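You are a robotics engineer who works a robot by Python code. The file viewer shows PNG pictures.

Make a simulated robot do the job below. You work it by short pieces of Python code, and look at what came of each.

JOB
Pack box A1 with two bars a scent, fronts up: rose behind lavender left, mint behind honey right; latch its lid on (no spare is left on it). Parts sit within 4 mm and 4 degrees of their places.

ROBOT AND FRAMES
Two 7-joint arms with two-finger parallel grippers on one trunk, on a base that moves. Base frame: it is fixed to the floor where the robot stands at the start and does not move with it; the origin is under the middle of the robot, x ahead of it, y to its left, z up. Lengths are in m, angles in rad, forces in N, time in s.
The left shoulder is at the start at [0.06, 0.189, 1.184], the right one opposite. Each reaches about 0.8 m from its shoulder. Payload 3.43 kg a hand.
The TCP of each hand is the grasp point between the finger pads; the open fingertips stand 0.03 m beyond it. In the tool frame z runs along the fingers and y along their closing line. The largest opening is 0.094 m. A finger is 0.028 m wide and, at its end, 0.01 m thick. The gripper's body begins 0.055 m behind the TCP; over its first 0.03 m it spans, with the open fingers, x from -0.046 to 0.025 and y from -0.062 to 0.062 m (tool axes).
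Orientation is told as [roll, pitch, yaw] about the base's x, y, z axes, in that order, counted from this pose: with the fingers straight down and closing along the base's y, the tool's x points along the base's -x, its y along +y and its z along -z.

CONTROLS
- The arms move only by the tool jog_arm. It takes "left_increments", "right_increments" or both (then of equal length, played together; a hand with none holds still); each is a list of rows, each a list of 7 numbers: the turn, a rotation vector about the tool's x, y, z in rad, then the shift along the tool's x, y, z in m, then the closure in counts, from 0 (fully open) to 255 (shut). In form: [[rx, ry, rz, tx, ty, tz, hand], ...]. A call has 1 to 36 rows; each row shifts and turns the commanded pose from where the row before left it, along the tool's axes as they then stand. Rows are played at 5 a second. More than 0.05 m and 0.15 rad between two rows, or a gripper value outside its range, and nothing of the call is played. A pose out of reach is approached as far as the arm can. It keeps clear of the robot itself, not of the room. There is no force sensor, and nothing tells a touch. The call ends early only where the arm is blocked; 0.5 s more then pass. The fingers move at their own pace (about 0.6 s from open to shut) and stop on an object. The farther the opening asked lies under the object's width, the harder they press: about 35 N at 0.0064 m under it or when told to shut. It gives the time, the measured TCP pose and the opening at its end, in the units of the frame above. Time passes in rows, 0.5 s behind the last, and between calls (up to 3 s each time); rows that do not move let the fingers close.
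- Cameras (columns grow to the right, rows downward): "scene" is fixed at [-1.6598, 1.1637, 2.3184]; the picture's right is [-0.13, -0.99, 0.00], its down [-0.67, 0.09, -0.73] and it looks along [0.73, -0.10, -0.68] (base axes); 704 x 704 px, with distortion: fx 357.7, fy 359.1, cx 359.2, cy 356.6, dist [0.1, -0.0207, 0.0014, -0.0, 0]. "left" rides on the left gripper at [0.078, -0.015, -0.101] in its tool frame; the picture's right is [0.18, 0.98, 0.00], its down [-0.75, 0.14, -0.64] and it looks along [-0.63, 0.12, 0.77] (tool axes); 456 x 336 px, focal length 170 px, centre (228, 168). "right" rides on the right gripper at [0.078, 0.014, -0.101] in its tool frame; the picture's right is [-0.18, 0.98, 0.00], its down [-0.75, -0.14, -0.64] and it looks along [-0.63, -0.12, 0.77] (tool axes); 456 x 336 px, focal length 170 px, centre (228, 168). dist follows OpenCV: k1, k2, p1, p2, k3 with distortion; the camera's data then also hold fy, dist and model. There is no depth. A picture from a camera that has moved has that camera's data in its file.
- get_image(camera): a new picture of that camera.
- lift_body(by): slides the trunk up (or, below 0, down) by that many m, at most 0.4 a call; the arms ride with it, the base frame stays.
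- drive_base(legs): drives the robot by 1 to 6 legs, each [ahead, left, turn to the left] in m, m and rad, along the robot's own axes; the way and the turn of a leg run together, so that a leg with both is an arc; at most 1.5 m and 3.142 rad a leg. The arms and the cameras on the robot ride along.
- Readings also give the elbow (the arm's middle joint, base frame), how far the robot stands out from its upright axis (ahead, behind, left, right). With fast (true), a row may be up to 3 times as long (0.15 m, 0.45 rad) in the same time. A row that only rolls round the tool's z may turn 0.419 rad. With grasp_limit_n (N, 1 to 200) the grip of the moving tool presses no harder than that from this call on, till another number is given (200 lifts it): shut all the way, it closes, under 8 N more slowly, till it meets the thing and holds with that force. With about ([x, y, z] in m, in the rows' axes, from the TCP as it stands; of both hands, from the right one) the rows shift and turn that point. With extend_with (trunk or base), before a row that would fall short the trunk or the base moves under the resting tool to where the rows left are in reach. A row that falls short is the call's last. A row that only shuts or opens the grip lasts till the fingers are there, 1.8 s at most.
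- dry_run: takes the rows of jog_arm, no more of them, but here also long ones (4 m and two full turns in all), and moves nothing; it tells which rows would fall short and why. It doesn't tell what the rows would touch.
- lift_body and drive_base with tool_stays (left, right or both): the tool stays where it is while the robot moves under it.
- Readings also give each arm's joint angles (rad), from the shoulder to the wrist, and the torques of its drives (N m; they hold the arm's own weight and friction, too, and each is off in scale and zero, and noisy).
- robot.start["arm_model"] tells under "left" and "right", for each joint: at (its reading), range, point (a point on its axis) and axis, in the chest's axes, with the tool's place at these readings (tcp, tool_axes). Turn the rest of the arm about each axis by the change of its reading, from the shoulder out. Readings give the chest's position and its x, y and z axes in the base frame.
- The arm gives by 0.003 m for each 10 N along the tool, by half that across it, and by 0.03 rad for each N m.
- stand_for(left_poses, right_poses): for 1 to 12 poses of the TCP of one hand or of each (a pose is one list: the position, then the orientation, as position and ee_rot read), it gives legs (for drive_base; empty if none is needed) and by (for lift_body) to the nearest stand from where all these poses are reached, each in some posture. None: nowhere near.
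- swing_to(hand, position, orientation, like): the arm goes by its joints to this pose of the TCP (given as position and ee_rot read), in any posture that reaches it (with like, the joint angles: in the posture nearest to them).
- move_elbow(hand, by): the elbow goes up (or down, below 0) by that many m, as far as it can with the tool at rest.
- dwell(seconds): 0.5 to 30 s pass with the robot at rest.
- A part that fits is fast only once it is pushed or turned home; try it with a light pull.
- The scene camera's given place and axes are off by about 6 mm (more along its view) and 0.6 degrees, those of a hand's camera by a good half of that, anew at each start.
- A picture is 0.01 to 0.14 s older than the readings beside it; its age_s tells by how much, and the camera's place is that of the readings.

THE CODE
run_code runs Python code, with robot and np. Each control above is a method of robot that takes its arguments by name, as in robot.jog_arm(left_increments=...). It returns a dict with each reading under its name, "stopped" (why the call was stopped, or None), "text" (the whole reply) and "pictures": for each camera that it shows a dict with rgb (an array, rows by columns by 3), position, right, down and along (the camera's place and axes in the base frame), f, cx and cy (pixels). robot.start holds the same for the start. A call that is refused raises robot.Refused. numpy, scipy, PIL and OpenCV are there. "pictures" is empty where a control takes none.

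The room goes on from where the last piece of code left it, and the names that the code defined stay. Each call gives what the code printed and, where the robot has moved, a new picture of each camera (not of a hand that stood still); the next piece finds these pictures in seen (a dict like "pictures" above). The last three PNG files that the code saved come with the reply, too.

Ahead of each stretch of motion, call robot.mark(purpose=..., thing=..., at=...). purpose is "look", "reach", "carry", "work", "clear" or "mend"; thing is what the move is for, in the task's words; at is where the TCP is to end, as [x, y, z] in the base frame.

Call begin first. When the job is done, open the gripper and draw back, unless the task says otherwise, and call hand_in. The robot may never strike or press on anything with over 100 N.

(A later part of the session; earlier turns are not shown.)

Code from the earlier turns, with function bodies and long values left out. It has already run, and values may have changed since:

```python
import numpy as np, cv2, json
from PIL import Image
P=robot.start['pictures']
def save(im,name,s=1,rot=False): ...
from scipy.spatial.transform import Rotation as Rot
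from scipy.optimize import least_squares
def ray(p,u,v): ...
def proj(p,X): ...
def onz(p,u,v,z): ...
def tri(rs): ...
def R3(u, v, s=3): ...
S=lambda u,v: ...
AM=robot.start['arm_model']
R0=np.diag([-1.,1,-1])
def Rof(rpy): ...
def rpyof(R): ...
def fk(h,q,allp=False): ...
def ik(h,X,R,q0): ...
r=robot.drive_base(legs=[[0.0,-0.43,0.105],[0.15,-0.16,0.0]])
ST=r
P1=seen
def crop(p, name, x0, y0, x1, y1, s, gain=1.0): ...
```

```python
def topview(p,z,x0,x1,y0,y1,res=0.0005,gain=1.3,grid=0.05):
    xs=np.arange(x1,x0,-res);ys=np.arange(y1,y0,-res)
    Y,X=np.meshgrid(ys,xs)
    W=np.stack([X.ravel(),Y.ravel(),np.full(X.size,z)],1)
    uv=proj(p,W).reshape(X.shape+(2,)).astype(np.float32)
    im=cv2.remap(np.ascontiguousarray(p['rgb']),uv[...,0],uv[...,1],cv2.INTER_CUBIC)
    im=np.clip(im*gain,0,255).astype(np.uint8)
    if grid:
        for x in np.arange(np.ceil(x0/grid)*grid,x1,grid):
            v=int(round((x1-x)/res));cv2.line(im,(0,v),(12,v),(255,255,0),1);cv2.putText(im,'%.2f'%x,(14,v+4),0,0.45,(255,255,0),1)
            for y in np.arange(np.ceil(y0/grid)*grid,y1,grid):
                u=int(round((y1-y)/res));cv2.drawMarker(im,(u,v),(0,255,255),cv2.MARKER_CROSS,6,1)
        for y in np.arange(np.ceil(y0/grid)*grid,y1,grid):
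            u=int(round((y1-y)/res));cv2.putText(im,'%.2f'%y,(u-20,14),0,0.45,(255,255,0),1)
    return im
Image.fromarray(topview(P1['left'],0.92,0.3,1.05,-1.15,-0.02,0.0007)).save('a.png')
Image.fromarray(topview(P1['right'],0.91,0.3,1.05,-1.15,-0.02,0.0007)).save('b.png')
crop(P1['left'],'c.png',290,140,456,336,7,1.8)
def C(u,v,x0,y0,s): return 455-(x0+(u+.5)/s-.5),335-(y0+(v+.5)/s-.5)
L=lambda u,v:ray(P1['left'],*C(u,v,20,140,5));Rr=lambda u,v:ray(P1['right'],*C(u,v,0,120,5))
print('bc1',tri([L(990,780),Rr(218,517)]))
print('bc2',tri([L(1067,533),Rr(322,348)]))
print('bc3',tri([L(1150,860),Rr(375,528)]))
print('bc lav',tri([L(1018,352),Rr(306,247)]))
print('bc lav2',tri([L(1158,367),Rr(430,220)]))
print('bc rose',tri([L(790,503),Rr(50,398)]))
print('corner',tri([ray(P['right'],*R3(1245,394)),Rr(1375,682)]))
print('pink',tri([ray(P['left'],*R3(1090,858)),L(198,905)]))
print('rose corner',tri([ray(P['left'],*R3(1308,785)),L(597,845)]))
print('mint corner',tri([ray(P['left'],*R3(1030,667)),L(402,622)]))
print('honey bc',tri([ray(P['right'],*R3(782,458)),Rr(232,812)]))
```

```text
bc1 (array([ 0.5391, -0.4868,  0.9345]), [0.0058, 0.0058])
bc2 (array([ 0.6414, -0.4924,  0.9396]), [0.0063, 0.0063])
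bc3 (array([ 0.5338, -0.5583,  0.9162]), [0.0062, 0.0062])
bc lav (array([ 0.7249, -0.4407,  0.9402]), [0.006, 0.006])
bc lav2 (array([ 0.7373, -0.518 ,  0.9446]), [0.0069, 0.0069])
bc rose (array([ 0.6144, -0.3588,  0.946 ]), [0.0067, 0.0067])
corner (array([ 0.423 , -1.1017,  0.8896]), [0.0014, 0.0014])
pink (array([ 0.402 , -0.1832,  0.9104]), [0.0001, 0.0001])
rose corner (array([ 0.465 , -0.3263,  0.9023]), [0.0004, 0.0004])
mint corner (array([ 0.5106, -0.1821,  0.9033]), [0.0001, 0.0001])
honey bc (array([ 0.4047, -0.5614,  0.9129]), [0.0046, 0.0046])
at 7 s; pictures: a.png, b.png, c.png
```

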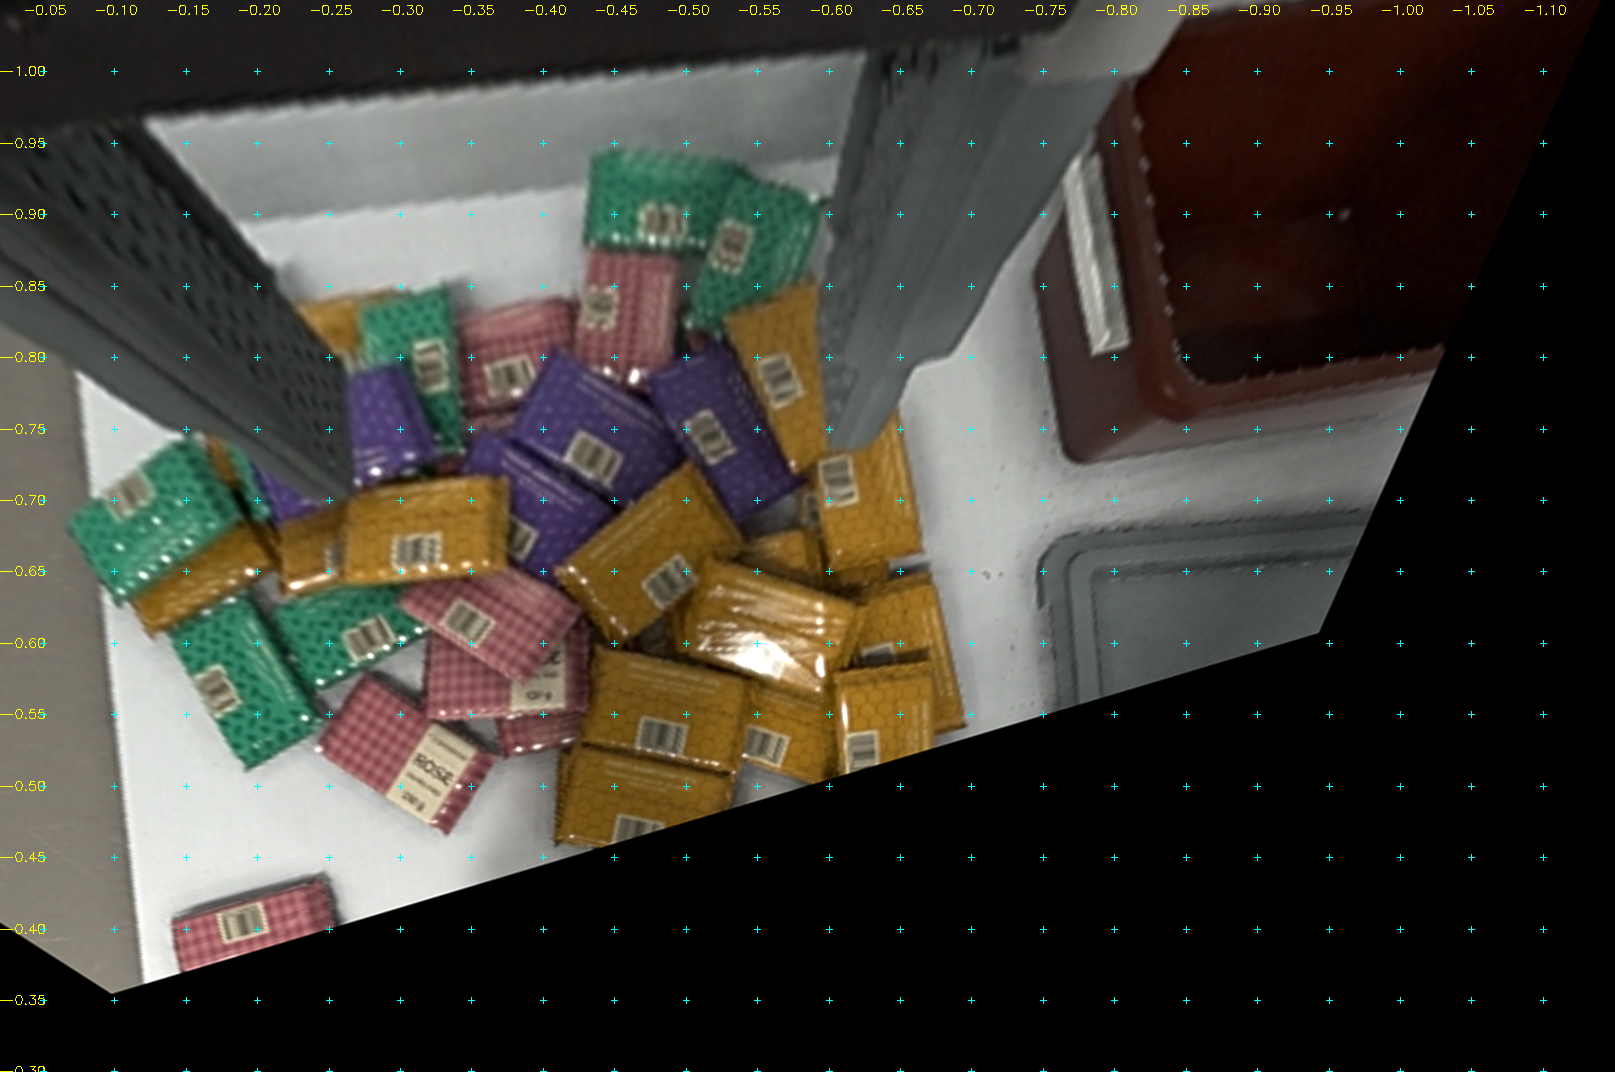

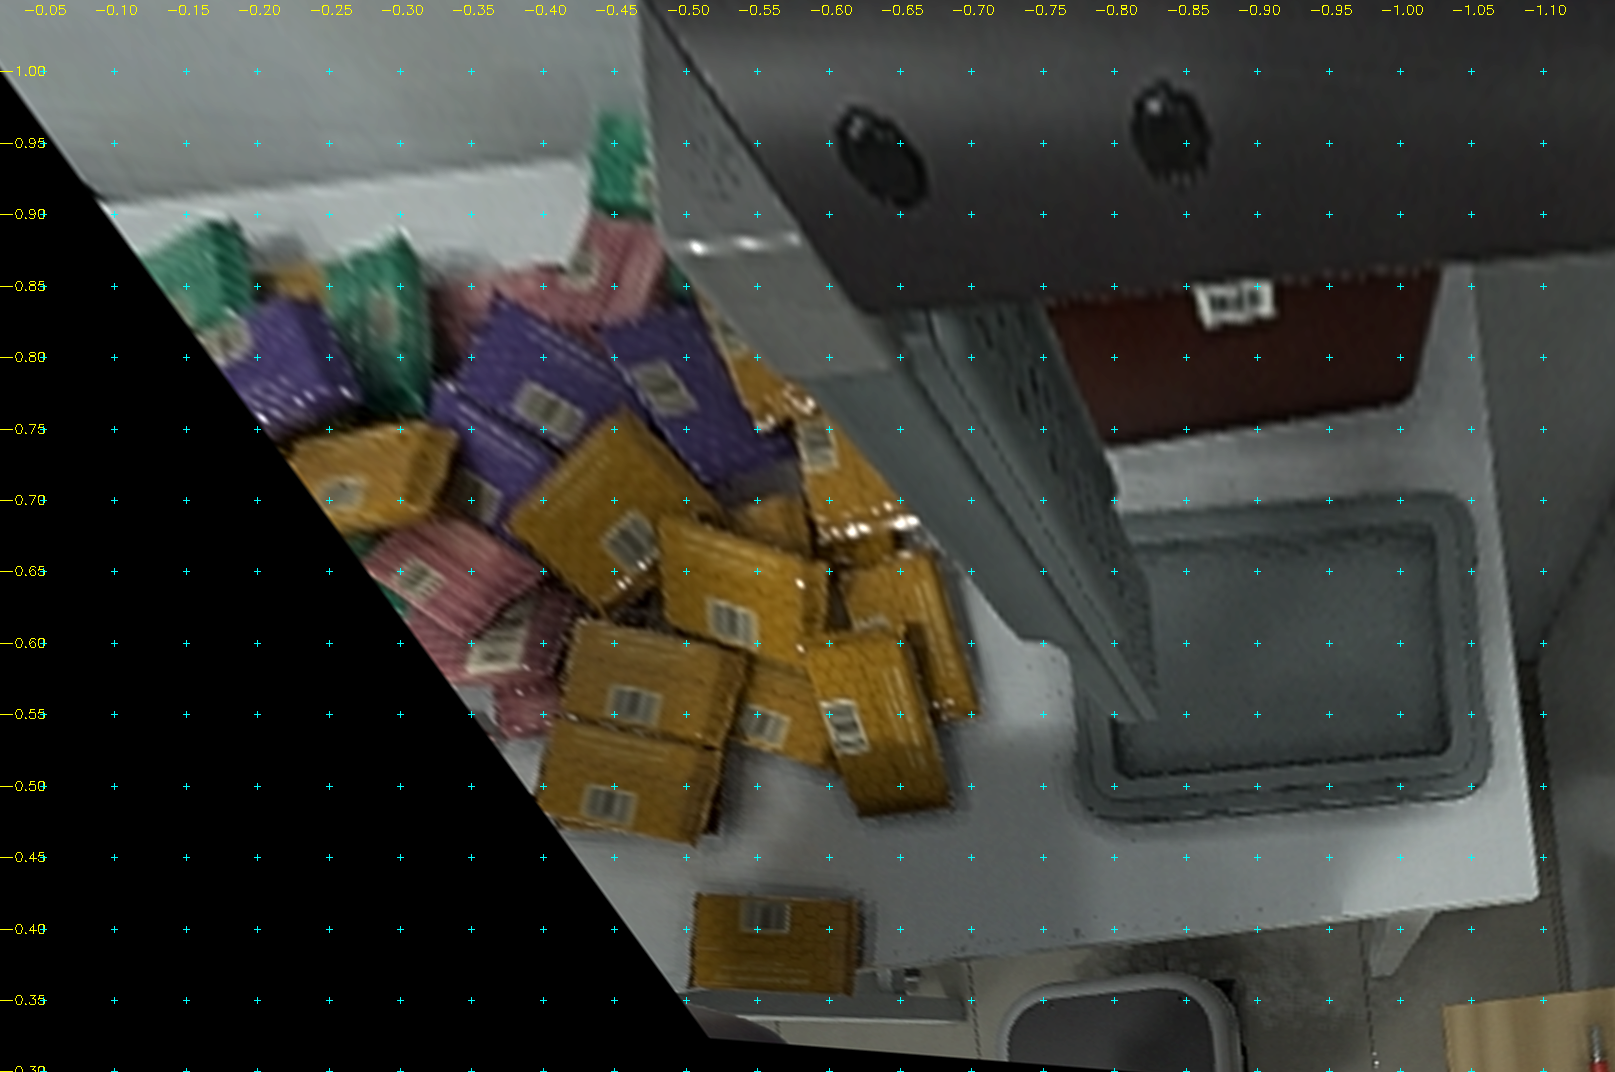

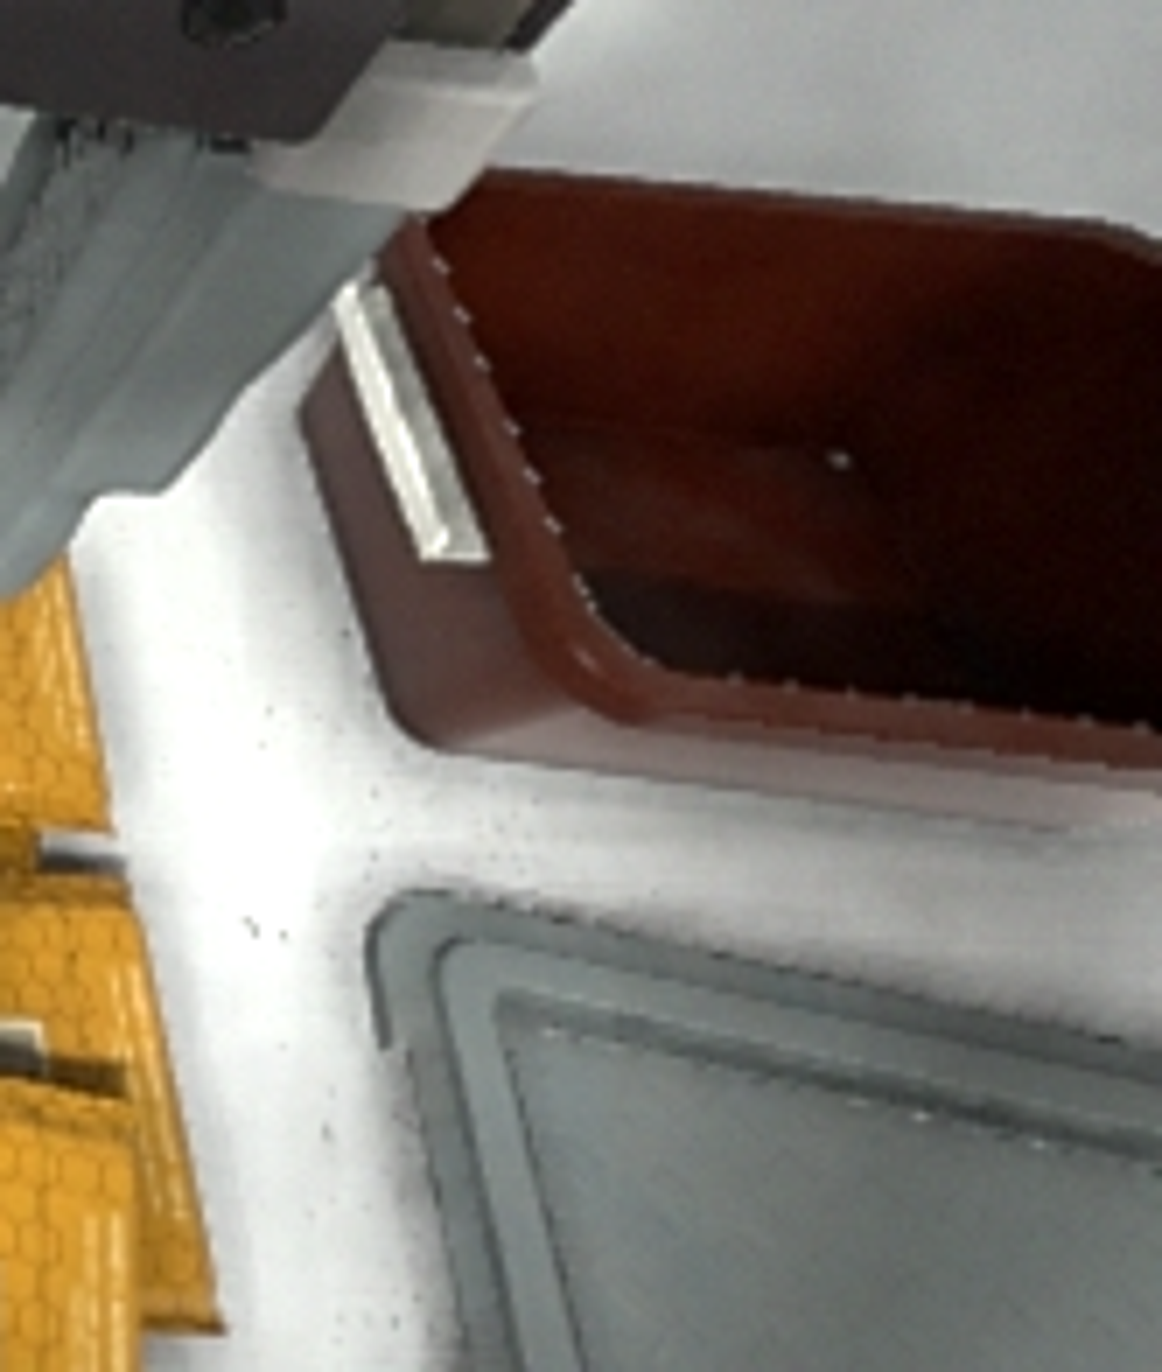

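```python
print('right wall floor',[onz(P['right'],*R3(*q),0.0) for q in[(1000,605),(1290,985),(945,535)]])
print('room corner floor',onz(P1['right'],*C(1300,392,0,120,5),0.0),onz(P1['right'],*C(1445,810,0,120,5),0.0))
print('bench corner',tri([ray(P['right'],*R3(1197,508)),Rr(1275,880)]))
print('leg foot',onz(P1['right'],*C(1170,832,0,120,5),0.0))
crop(P1['right'],'a.png',0,100,456,336,3,1.5)
save(P1['scene']['rgb'][200:420,470:690],'b.png',5)
helper='''
from scipy.spatial.transform import Rotation as Rot, Slerp
def unit(v): v=np.array(v,float);return v/np.linalg.norm(v)
def pose(h,r=None):
    r=r or ST
    return np.array(r[h+'_position']),Rof(r[h+'_ee_rot'])
def frame(z,x=None,y=None):
    z=unit(z)
    if y is not None:
        y=unit(np.array(y)-z*(z@y));x=np.cross(y,z)
    else:
        x=unit(np.array(x)-z*(z@x));y=np.cross(z,x)
    return np.stack([x,y,z],1)
def dense(start,wps,vl=0.04,va=0.12):
    # start:(X,R,g); wps: dicts X,R,g,v(lin step),stop,hold,b(blend). returns list of (X,R,g) per row
    out=[];grp=[start];meta=[]
    def flush(grp,meta):
        if len(grp)<2: return
        Xs=[];Qs=[];Gs=[];dt=0.02
        for (a,b,m) in zip(grp[:-1],grp[1:],meta):
            rv=Rot.from_matrix(a[1].T@b[1]).as_rotvec()
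            T=max(np.linalg.norm(b[0]-a[0])/m.get('v',vl),np.linalg.norm(rv)/m.get('w',va),m.get('T',0.2))
            n=max(int(np.ceil(T/dt)),1);s=np.arange(1,n+1)/n
            Xs.append(a[0]+np.outer(s,b[0]-a[0]));Qs.append((Rot.from_matrix(a[1])*Rot.from_rotvec(np.outer(s,rv))).as_quat());Gs.append(a[2]+s*(b[2]-a[2]))
        q0=Rot.from_matrix(grp[0][1]).as_quat()
        X=np.vstack([grp[0][0]]+Xs);Q=np.vstack([q0]+Qs);G=np.r_[grp[0][2],np.concatenate(Gs)]
        for i in range(1,len(Q)):
            if Q[i]@Q[i-1]<0:Q[i]*=-1
        k=int(meta[-1].get('b',1.6)/dt)
        D=np.hstack([X,Q,G[:,None]]);D=np.vstack([np.repeat(D[:1],k,0),D,np.repeat(D[-1:],k,0)])
        D=np.stack([np.convolve(D[:,j],np.ones(k+1)/(k+1),'valid') for j in range(8)],1)
        n=int(np.ceil((len(D)-1)*dt))
        for t in np.arange(1,n+1)/n:
            d=D[int(round(t*(len(D)-1)))];out.append((d[:3],Rot.from_quat(d[3:7]).as_matrix(),d[7]))
    cur=start
    for w in wps:
        nx=(np.array(w.get('X',cur[0]),float),w.get('R',cur[1]),w.get('g',cur[2]))
        if 'hold' in w:
            flush(grp,meta);cur=nx;out.extend([cur]*w['hold']);grp=[cur];meta=[];continue
        grp.append(nx);meta.append(w);cur=nx
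        if w.get('stop'): flush(grp,meta);grp=[cur];meta=[]
    flush(grp,meta)
    return out
def rows_of(start,seq):
    rows=[];X,R=start[0],start[1]
    for x,r,g in seq:
        rows.append([float(a) for a in np.r_[Rot.from_matrix(R.T@r).as_rotvec(),R.T@(x-X)]]+[int(round(g))]);X,R=x,r
    return rows
GR={'left':0,'right':0}
LOG=[]
def plan(left=None,right=None):
    seqs={};st={}
    for h,w in(('left',left),('right',right)):
        if w: st[h]=pose(h)+(GR[h],);seqs[h]=dense(st[h],w)
    n=max(len(s) for s in seqs.values())
    for h in seqs: seqs[h]=seqs[h]+[seqs[h][-1]]*(n-len(seqs[h]))
    return st,seqs
def dry(left=None,right=None):
    st,seqs=plan(left,right)
    kw={h+'_increments':rows_of(st[h],seqs[h]) for h in seqs}
    print('rows',[len(v) for v in kw.values()])
    r=robot.dry_run(**kw);print(r['text']);return r
def note(r):
    global ST
    ST=r
    for c,p in r['pictures'].items():
        if c!='scene':
            p=dict(p);p['cam']=c;p['X'],p['R']=pose(c,r);p['t']=r['time'];p['w']=r[c+'_gripper_width'];LOG.append(p)
def go(left=None,right=None,**k):
    st,seqs=plan(left,right)
    R={h:rows_of(st[h],seqs[h]) for h in seqs};n=len(next(iter(R.values())))
    for i in range(0,n,36):
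        r=robot.jog_arm(**{h+'_increments':R[h][i:i+36] for h in R},**k);note(r)
        if r['stopped']: print('STOPPED',r['stopped']);break
    for h in seqs:
        GR[h]=int(round(seqs[h][-1][2]));X,Rm=pose(h)
        print(h,'rows',n,'t',r['time'],'pos',X,'err mm',np.round((X-seqs[h][-1][0])*1000,1),'rot err',np.round(Rot.from_matrix(Rm@seqs[h][-1][1].T).as_rotvec(),3),'w',r[h+'_gripper_width'],'q',r[h+'_joint angles'])
    print('chest',r['chest position'],'log',len(LOG)-1)
    return r
def gw(w): return int(round(255*(1-w/0.0943)))
'''
exec(helper)
for PP,rr in((P,robot.start),(P1,ST)):
    for c in('left','right'):
        p=dict(PP[c]);p['cam']=c;p['X'],p['R']=pose(c,rr);p['t']=rr['time'];p['w']=0.094;LOG.append(p)
        print(c,p['R'].T@(p['position']-p['X']),p['R'].T@p['along'],p['R'].T@p['right'])
```

```text
right wall floor [array([ 0.596 , -1.3868,  0.    ]), array([-0.1817, -1.4581,  0.    ]), array([ 0.8405, -1.3598,  0.    ])]
room corner floor [ 1.0815 -1.3259  0.    ] [ 0.4347 -1.3926  0.    ]
bench corner (array([ 0.3466, -1.0471,  0.7985]), [0.0036, 0.0036])
leg foot [ 0.4399 -1.0188  0.    ]
left [ 0.0769 -0.0127 -0.1009] [-0.6311  0.1164  0.7668] [0.1829 0.9831 0.0013]
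right [ 0.0765  0.0148 -0.1016] [-0.6309 -0.1181  0.7669] [-0.1843  0.9828 -0.0002]
left [ 0.0782 -0.0135 -0.1015] [-0.6314  0.1172  0.7666] [ 0.1812  0.9835 -0.0011]
right [ 0.0752  0.0158 -0.1003] [-0.6324 -0.1177  0.7656] [-0.1841  0.9829 -0.0011]
at 7 s; pictures: a.png, b.png
```

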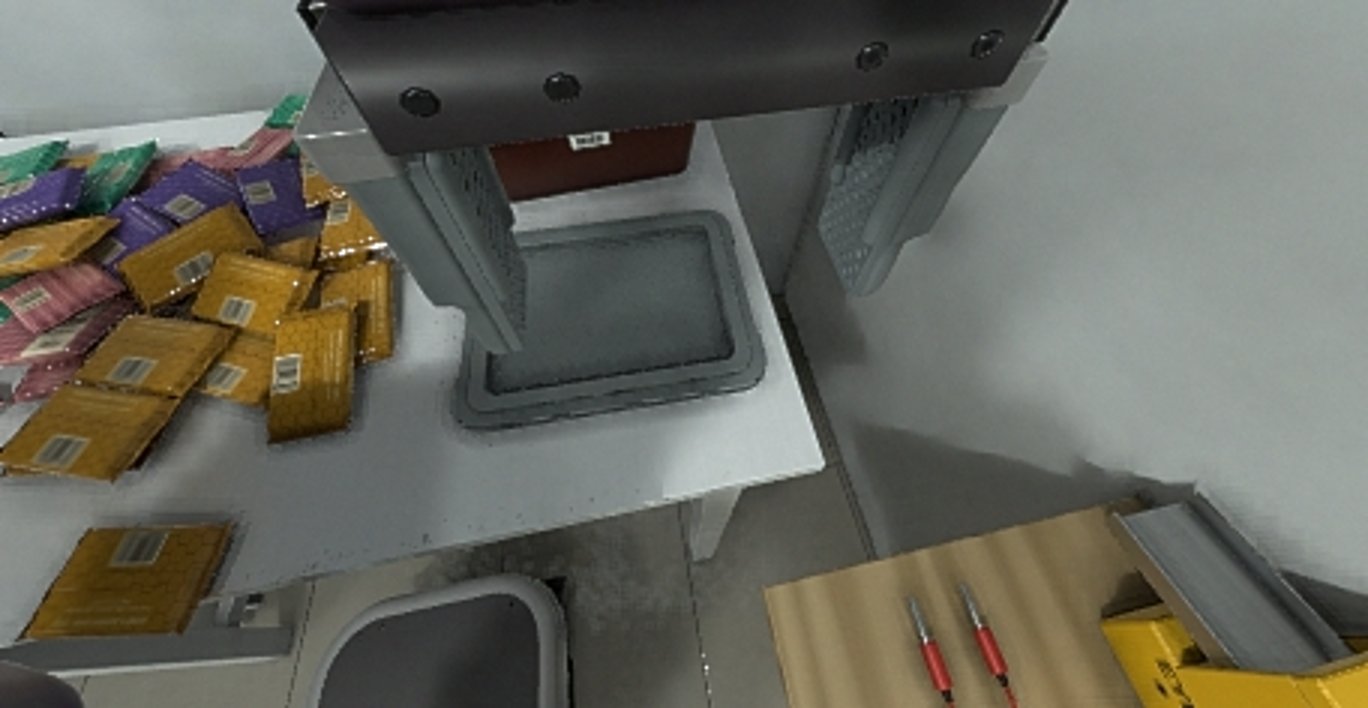

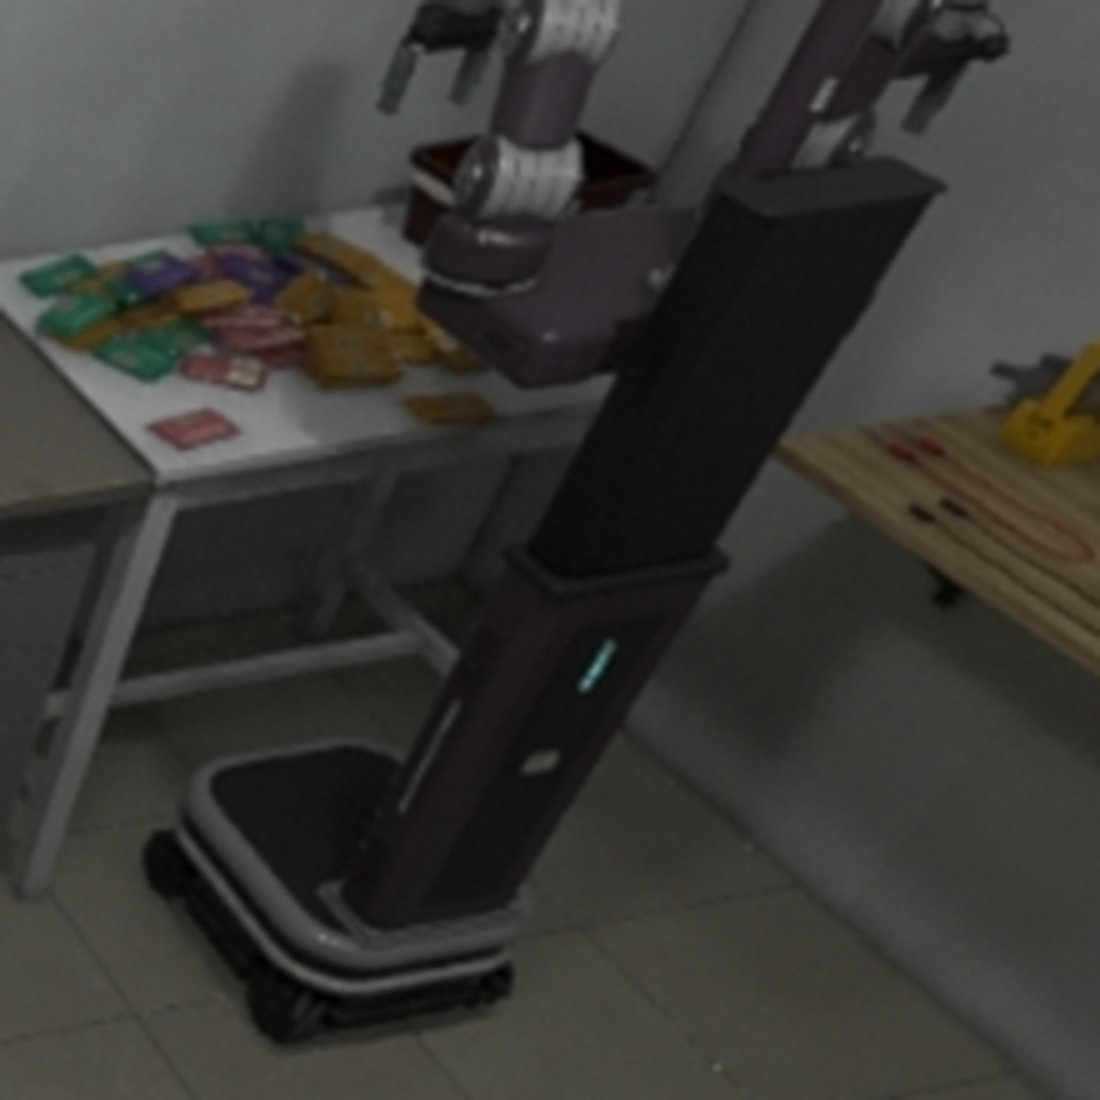

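```python
robot.mark(purpose="reach",thing="the bars and box A1 on the packing table",at=[0.54,-1.03,1.28])
r=robot.drive_base(legs=[[0.13,-0.065,0.0]]);note(r)
print(r['text'])
TH=0.106
U=np.array([np.cos(TH),np.sin(TH),0]);Wl=np.array([-np.sin(TH),np.cos(TH),0]);Z=np.array([0,0,1.])
Rd=Rof([0,0,TH])
w=[dict(X=[0.79,-0.90,1.19],R=Rd)]
dry(right=w)
print(r['pictures'].keys())
```

```text
time: 8.6
left_position: [0.734, -0.5385, 1.2784]
left_ee_rot: [0.002, 0.003, 0.108]
left_gripper_width: 0.0943
left_joint angles: [-0.403, 0.394, -0.101, 1.888, 0.0, 0.962, 0.405]
left_joint torques: [-0.6, -11.79, -7.53, -4.75, -0.05, 0.08, -0.02]
left_elbow: [0.4975, -0.4665, 1.6109]
right_position: [0.545, -1.0268, 1.2787]
right_ee_rot: [0.003, 0.004, 0.107]
right_gripper_width: 0.0941
right_joint angles: [1.134, 0.03, -0.037, 2.313, 0.0, 0.838, -1.133]
right_joint torques: [0.17, -5.37, -6.96, -4.34, -0.06, 0.04, -0.04]
right_elbow: [0.4273, -0.8362, 1.6389]
trunk travel left (down, up): [-0.896, 0.094]
robot x, y, heading: [0.3237, -0.6191, 0.113]
stands out: [0.465, 0.258, 0.273, 0.491]
chest position: [0.329, -0.623, 1.3237]
chest axes: [[0.9942, 0.1079, -0.0022], [-0.1079, 0.9942, 0.0017], [0.0024, -0.0015, 1.0]]
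rows [9]
every row is in reach
dict_keys([])
at 9 s; pictures: scene, right, left
```

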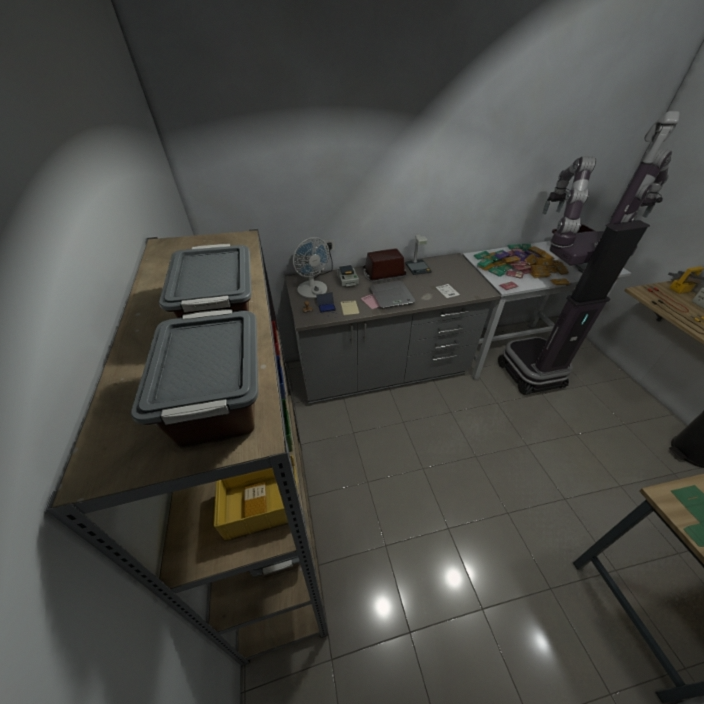

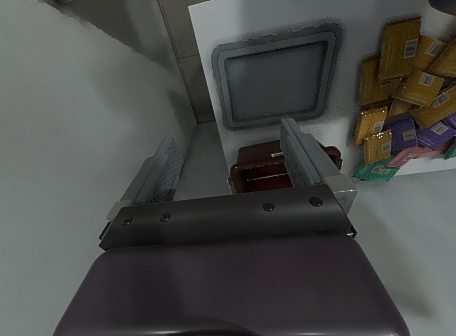

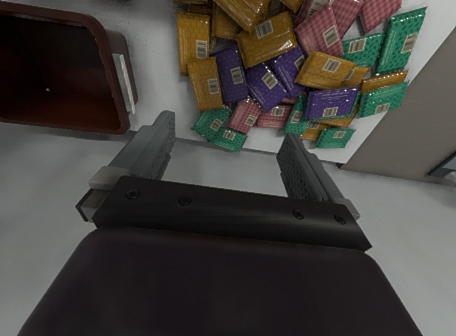

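```python
P2=seen
def logseen():
    for c in('left','right'):
        if c in seen:
            p=dict(seen[c]);p['cam']=c;p['X'],p['R']=pose(c);p['t']=ST['time'];p['w']=ST[c+'_gripper_width'];LOG.append(p);print(c,'log',len(LOG)-1,p['R'].T@(p['position']-p['X']))
logseen()
crop(P2['left'],'a.png',296,180,456,336,8,2.0)
crop(P2['right'],'b.png',90,130,280,336,7,1.8)
crop(P2['left'],'c.png',20,170,300,336,5,1.3)
```

```text
left log 4 [ 0.079  -0.0142 -0.1023]
right log 5 [ 0.0776  0.0145 -0.1018]
at 9 s; pictures: a.png, b.png, c.png
```

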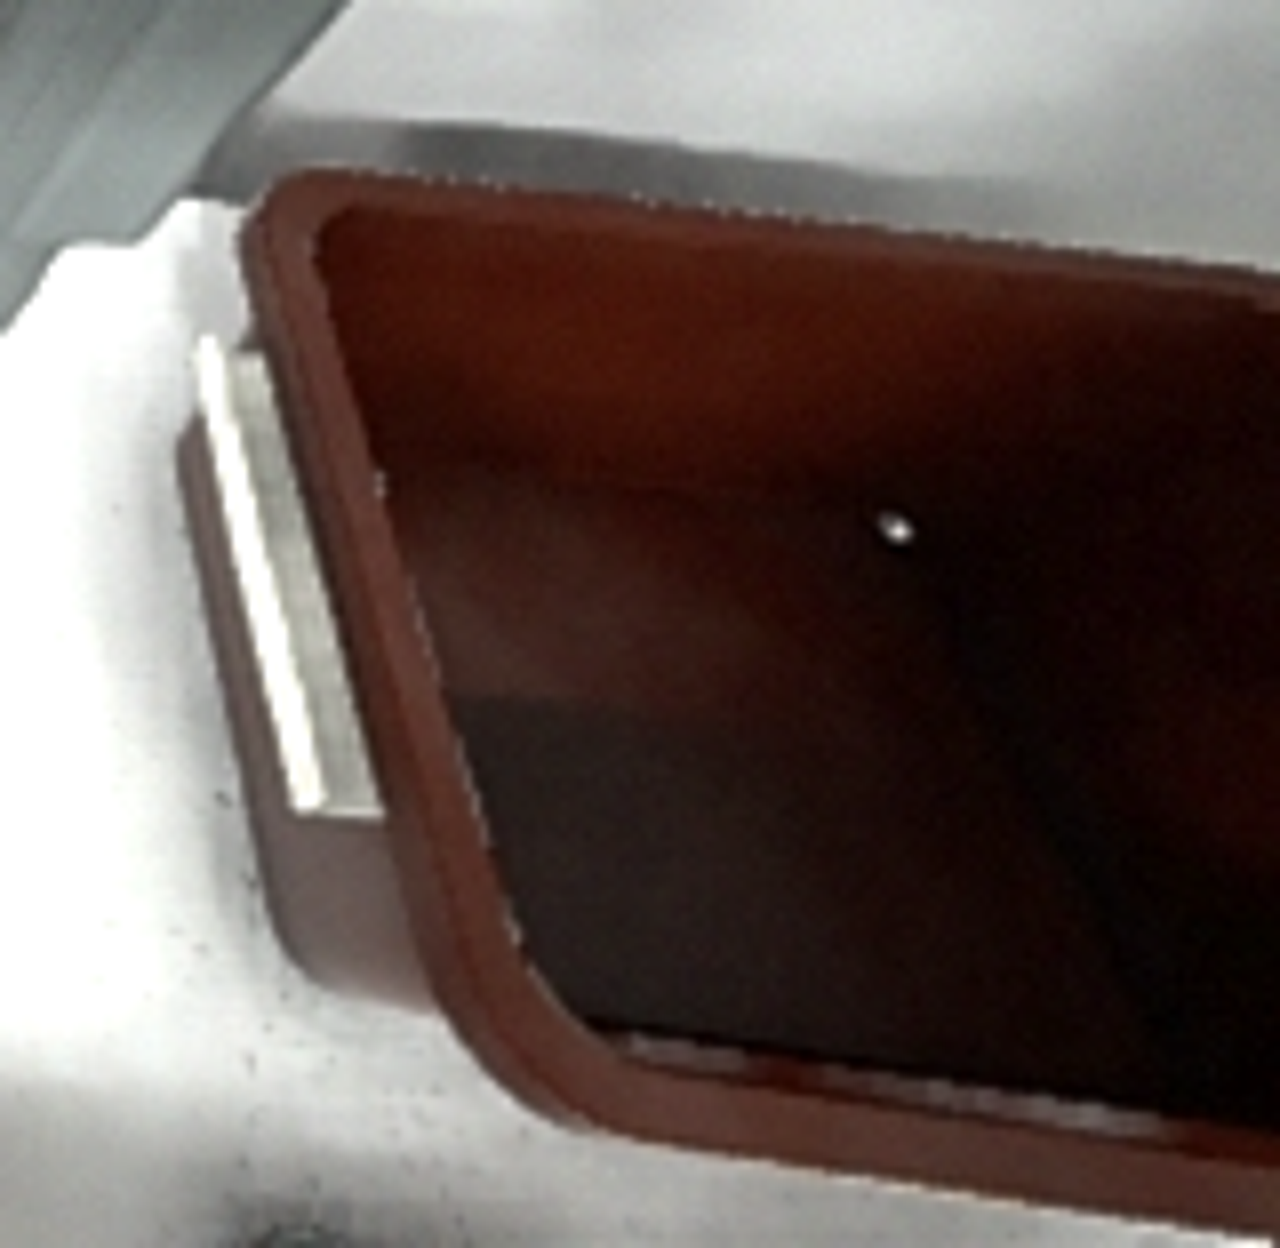

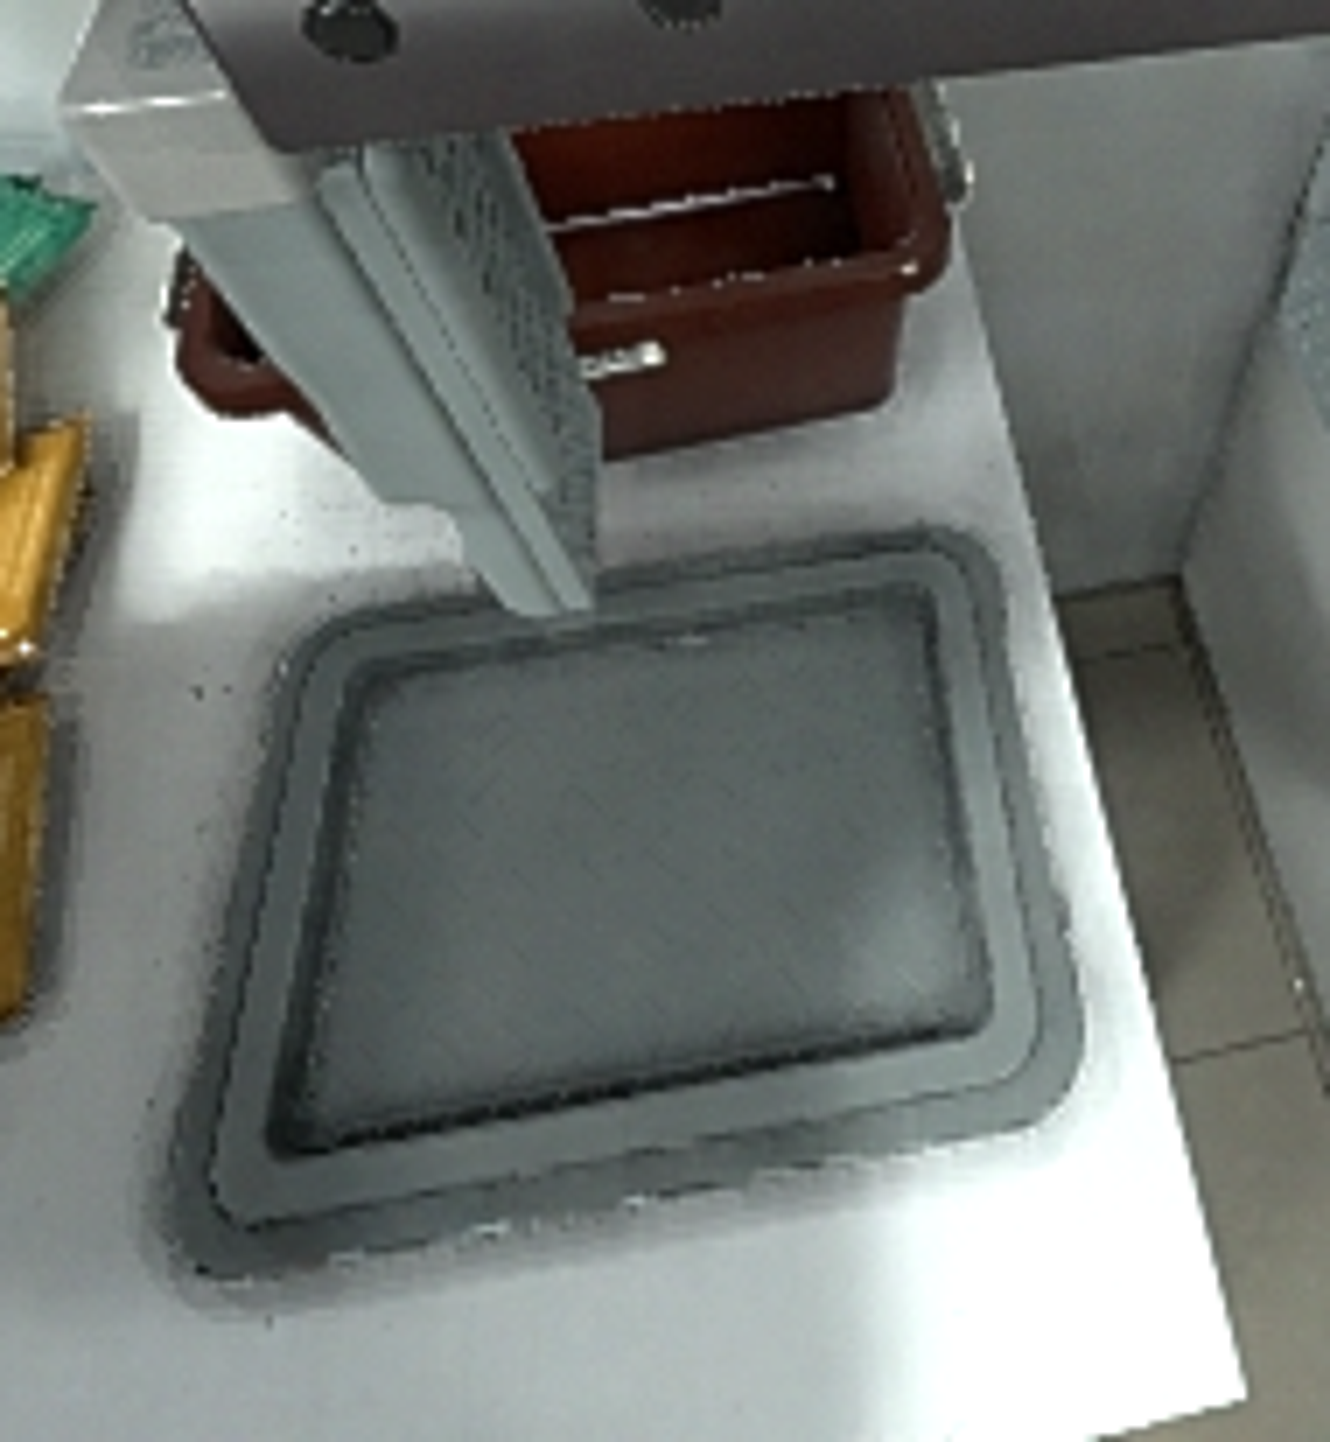

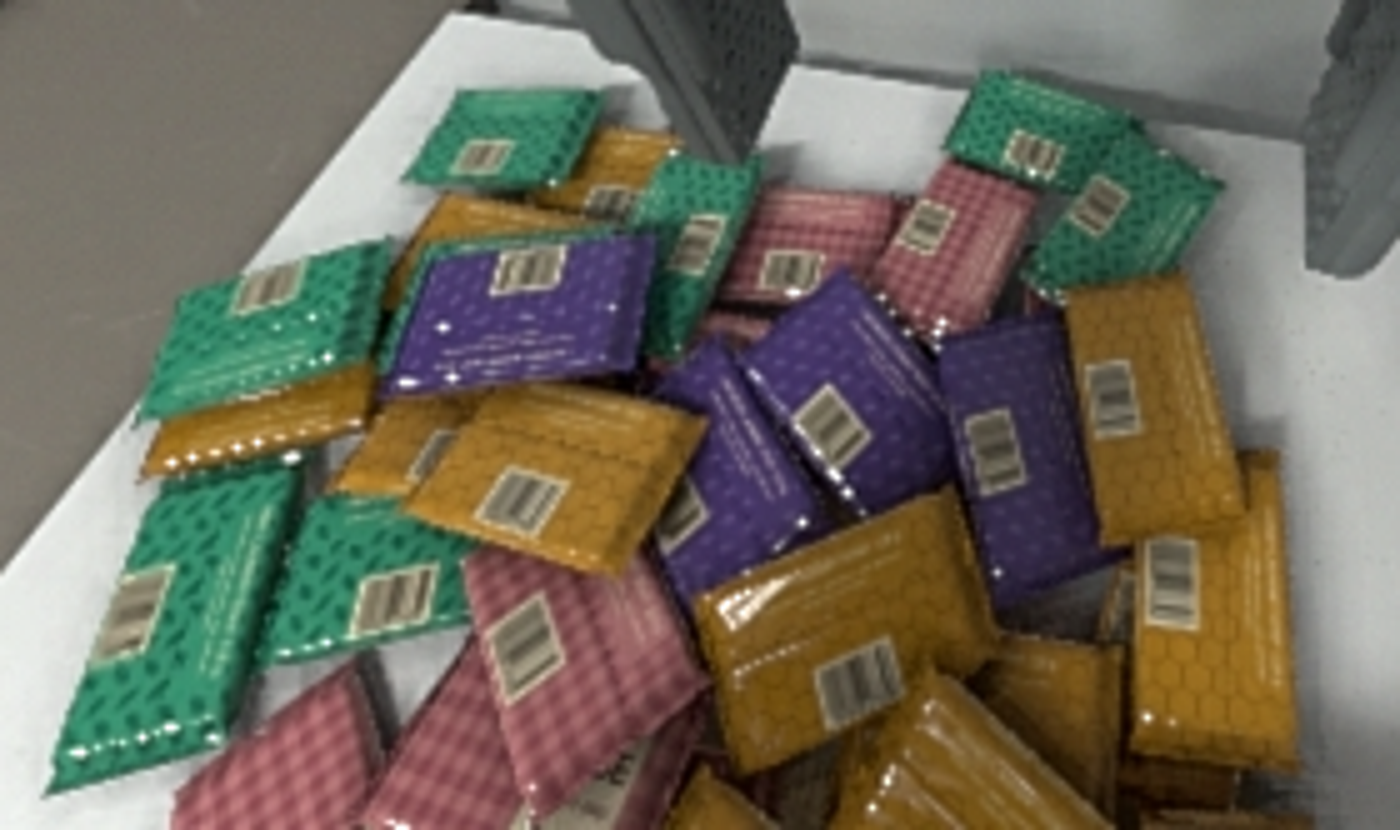

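```python
robot.mark(purpose="look",thing="box A1, its label and inside",at=[0.80,-0.90,1.16])
r=go(right=[dict(X=[0.655,-0.925,1.15],R=Rd)])
print(r['pictures'].keys())
r=go(right=[dict(X=[0.80,-0.895,1.16],R=Rd)])
for i in range(6,len(LOG)):print(i,LOG[i]['cam'],LOG[i]['t'])
crop(LOG[-2],'a.png',100,120,356,336,6,1.8)
crop(LOG[-1],'b.png',100,120,356,336,6,2.2)
```

```text
right rows 7 t 11.2 pos [ 0.6517 -0.9231  1.1517] err mm [-3.3  1.9  1.7] rot err [-0.002 -0.001 -0.   ] w 0.0941 q [0.569, 0.288, 0.19, 2.323, -0.003, 0.335, -0.565]
chest [0.3269, -0.6202, 1.324] log 5
dict_keys([])
right rows 6 t 12.9 pos [ 0.8    -0.8943  1.1617] err mm [0.  0.7 1.7] rot err [-0.002  0.001  0.   ] w 0.0941 q [0.34, 0.583, 0.07, 1.836, -0.003, 0.649, -0.335]
chest [0.3276, -0.6204, 1.3234] log 5
at 13 s; pictures: scene, right, a.png, b.png
```

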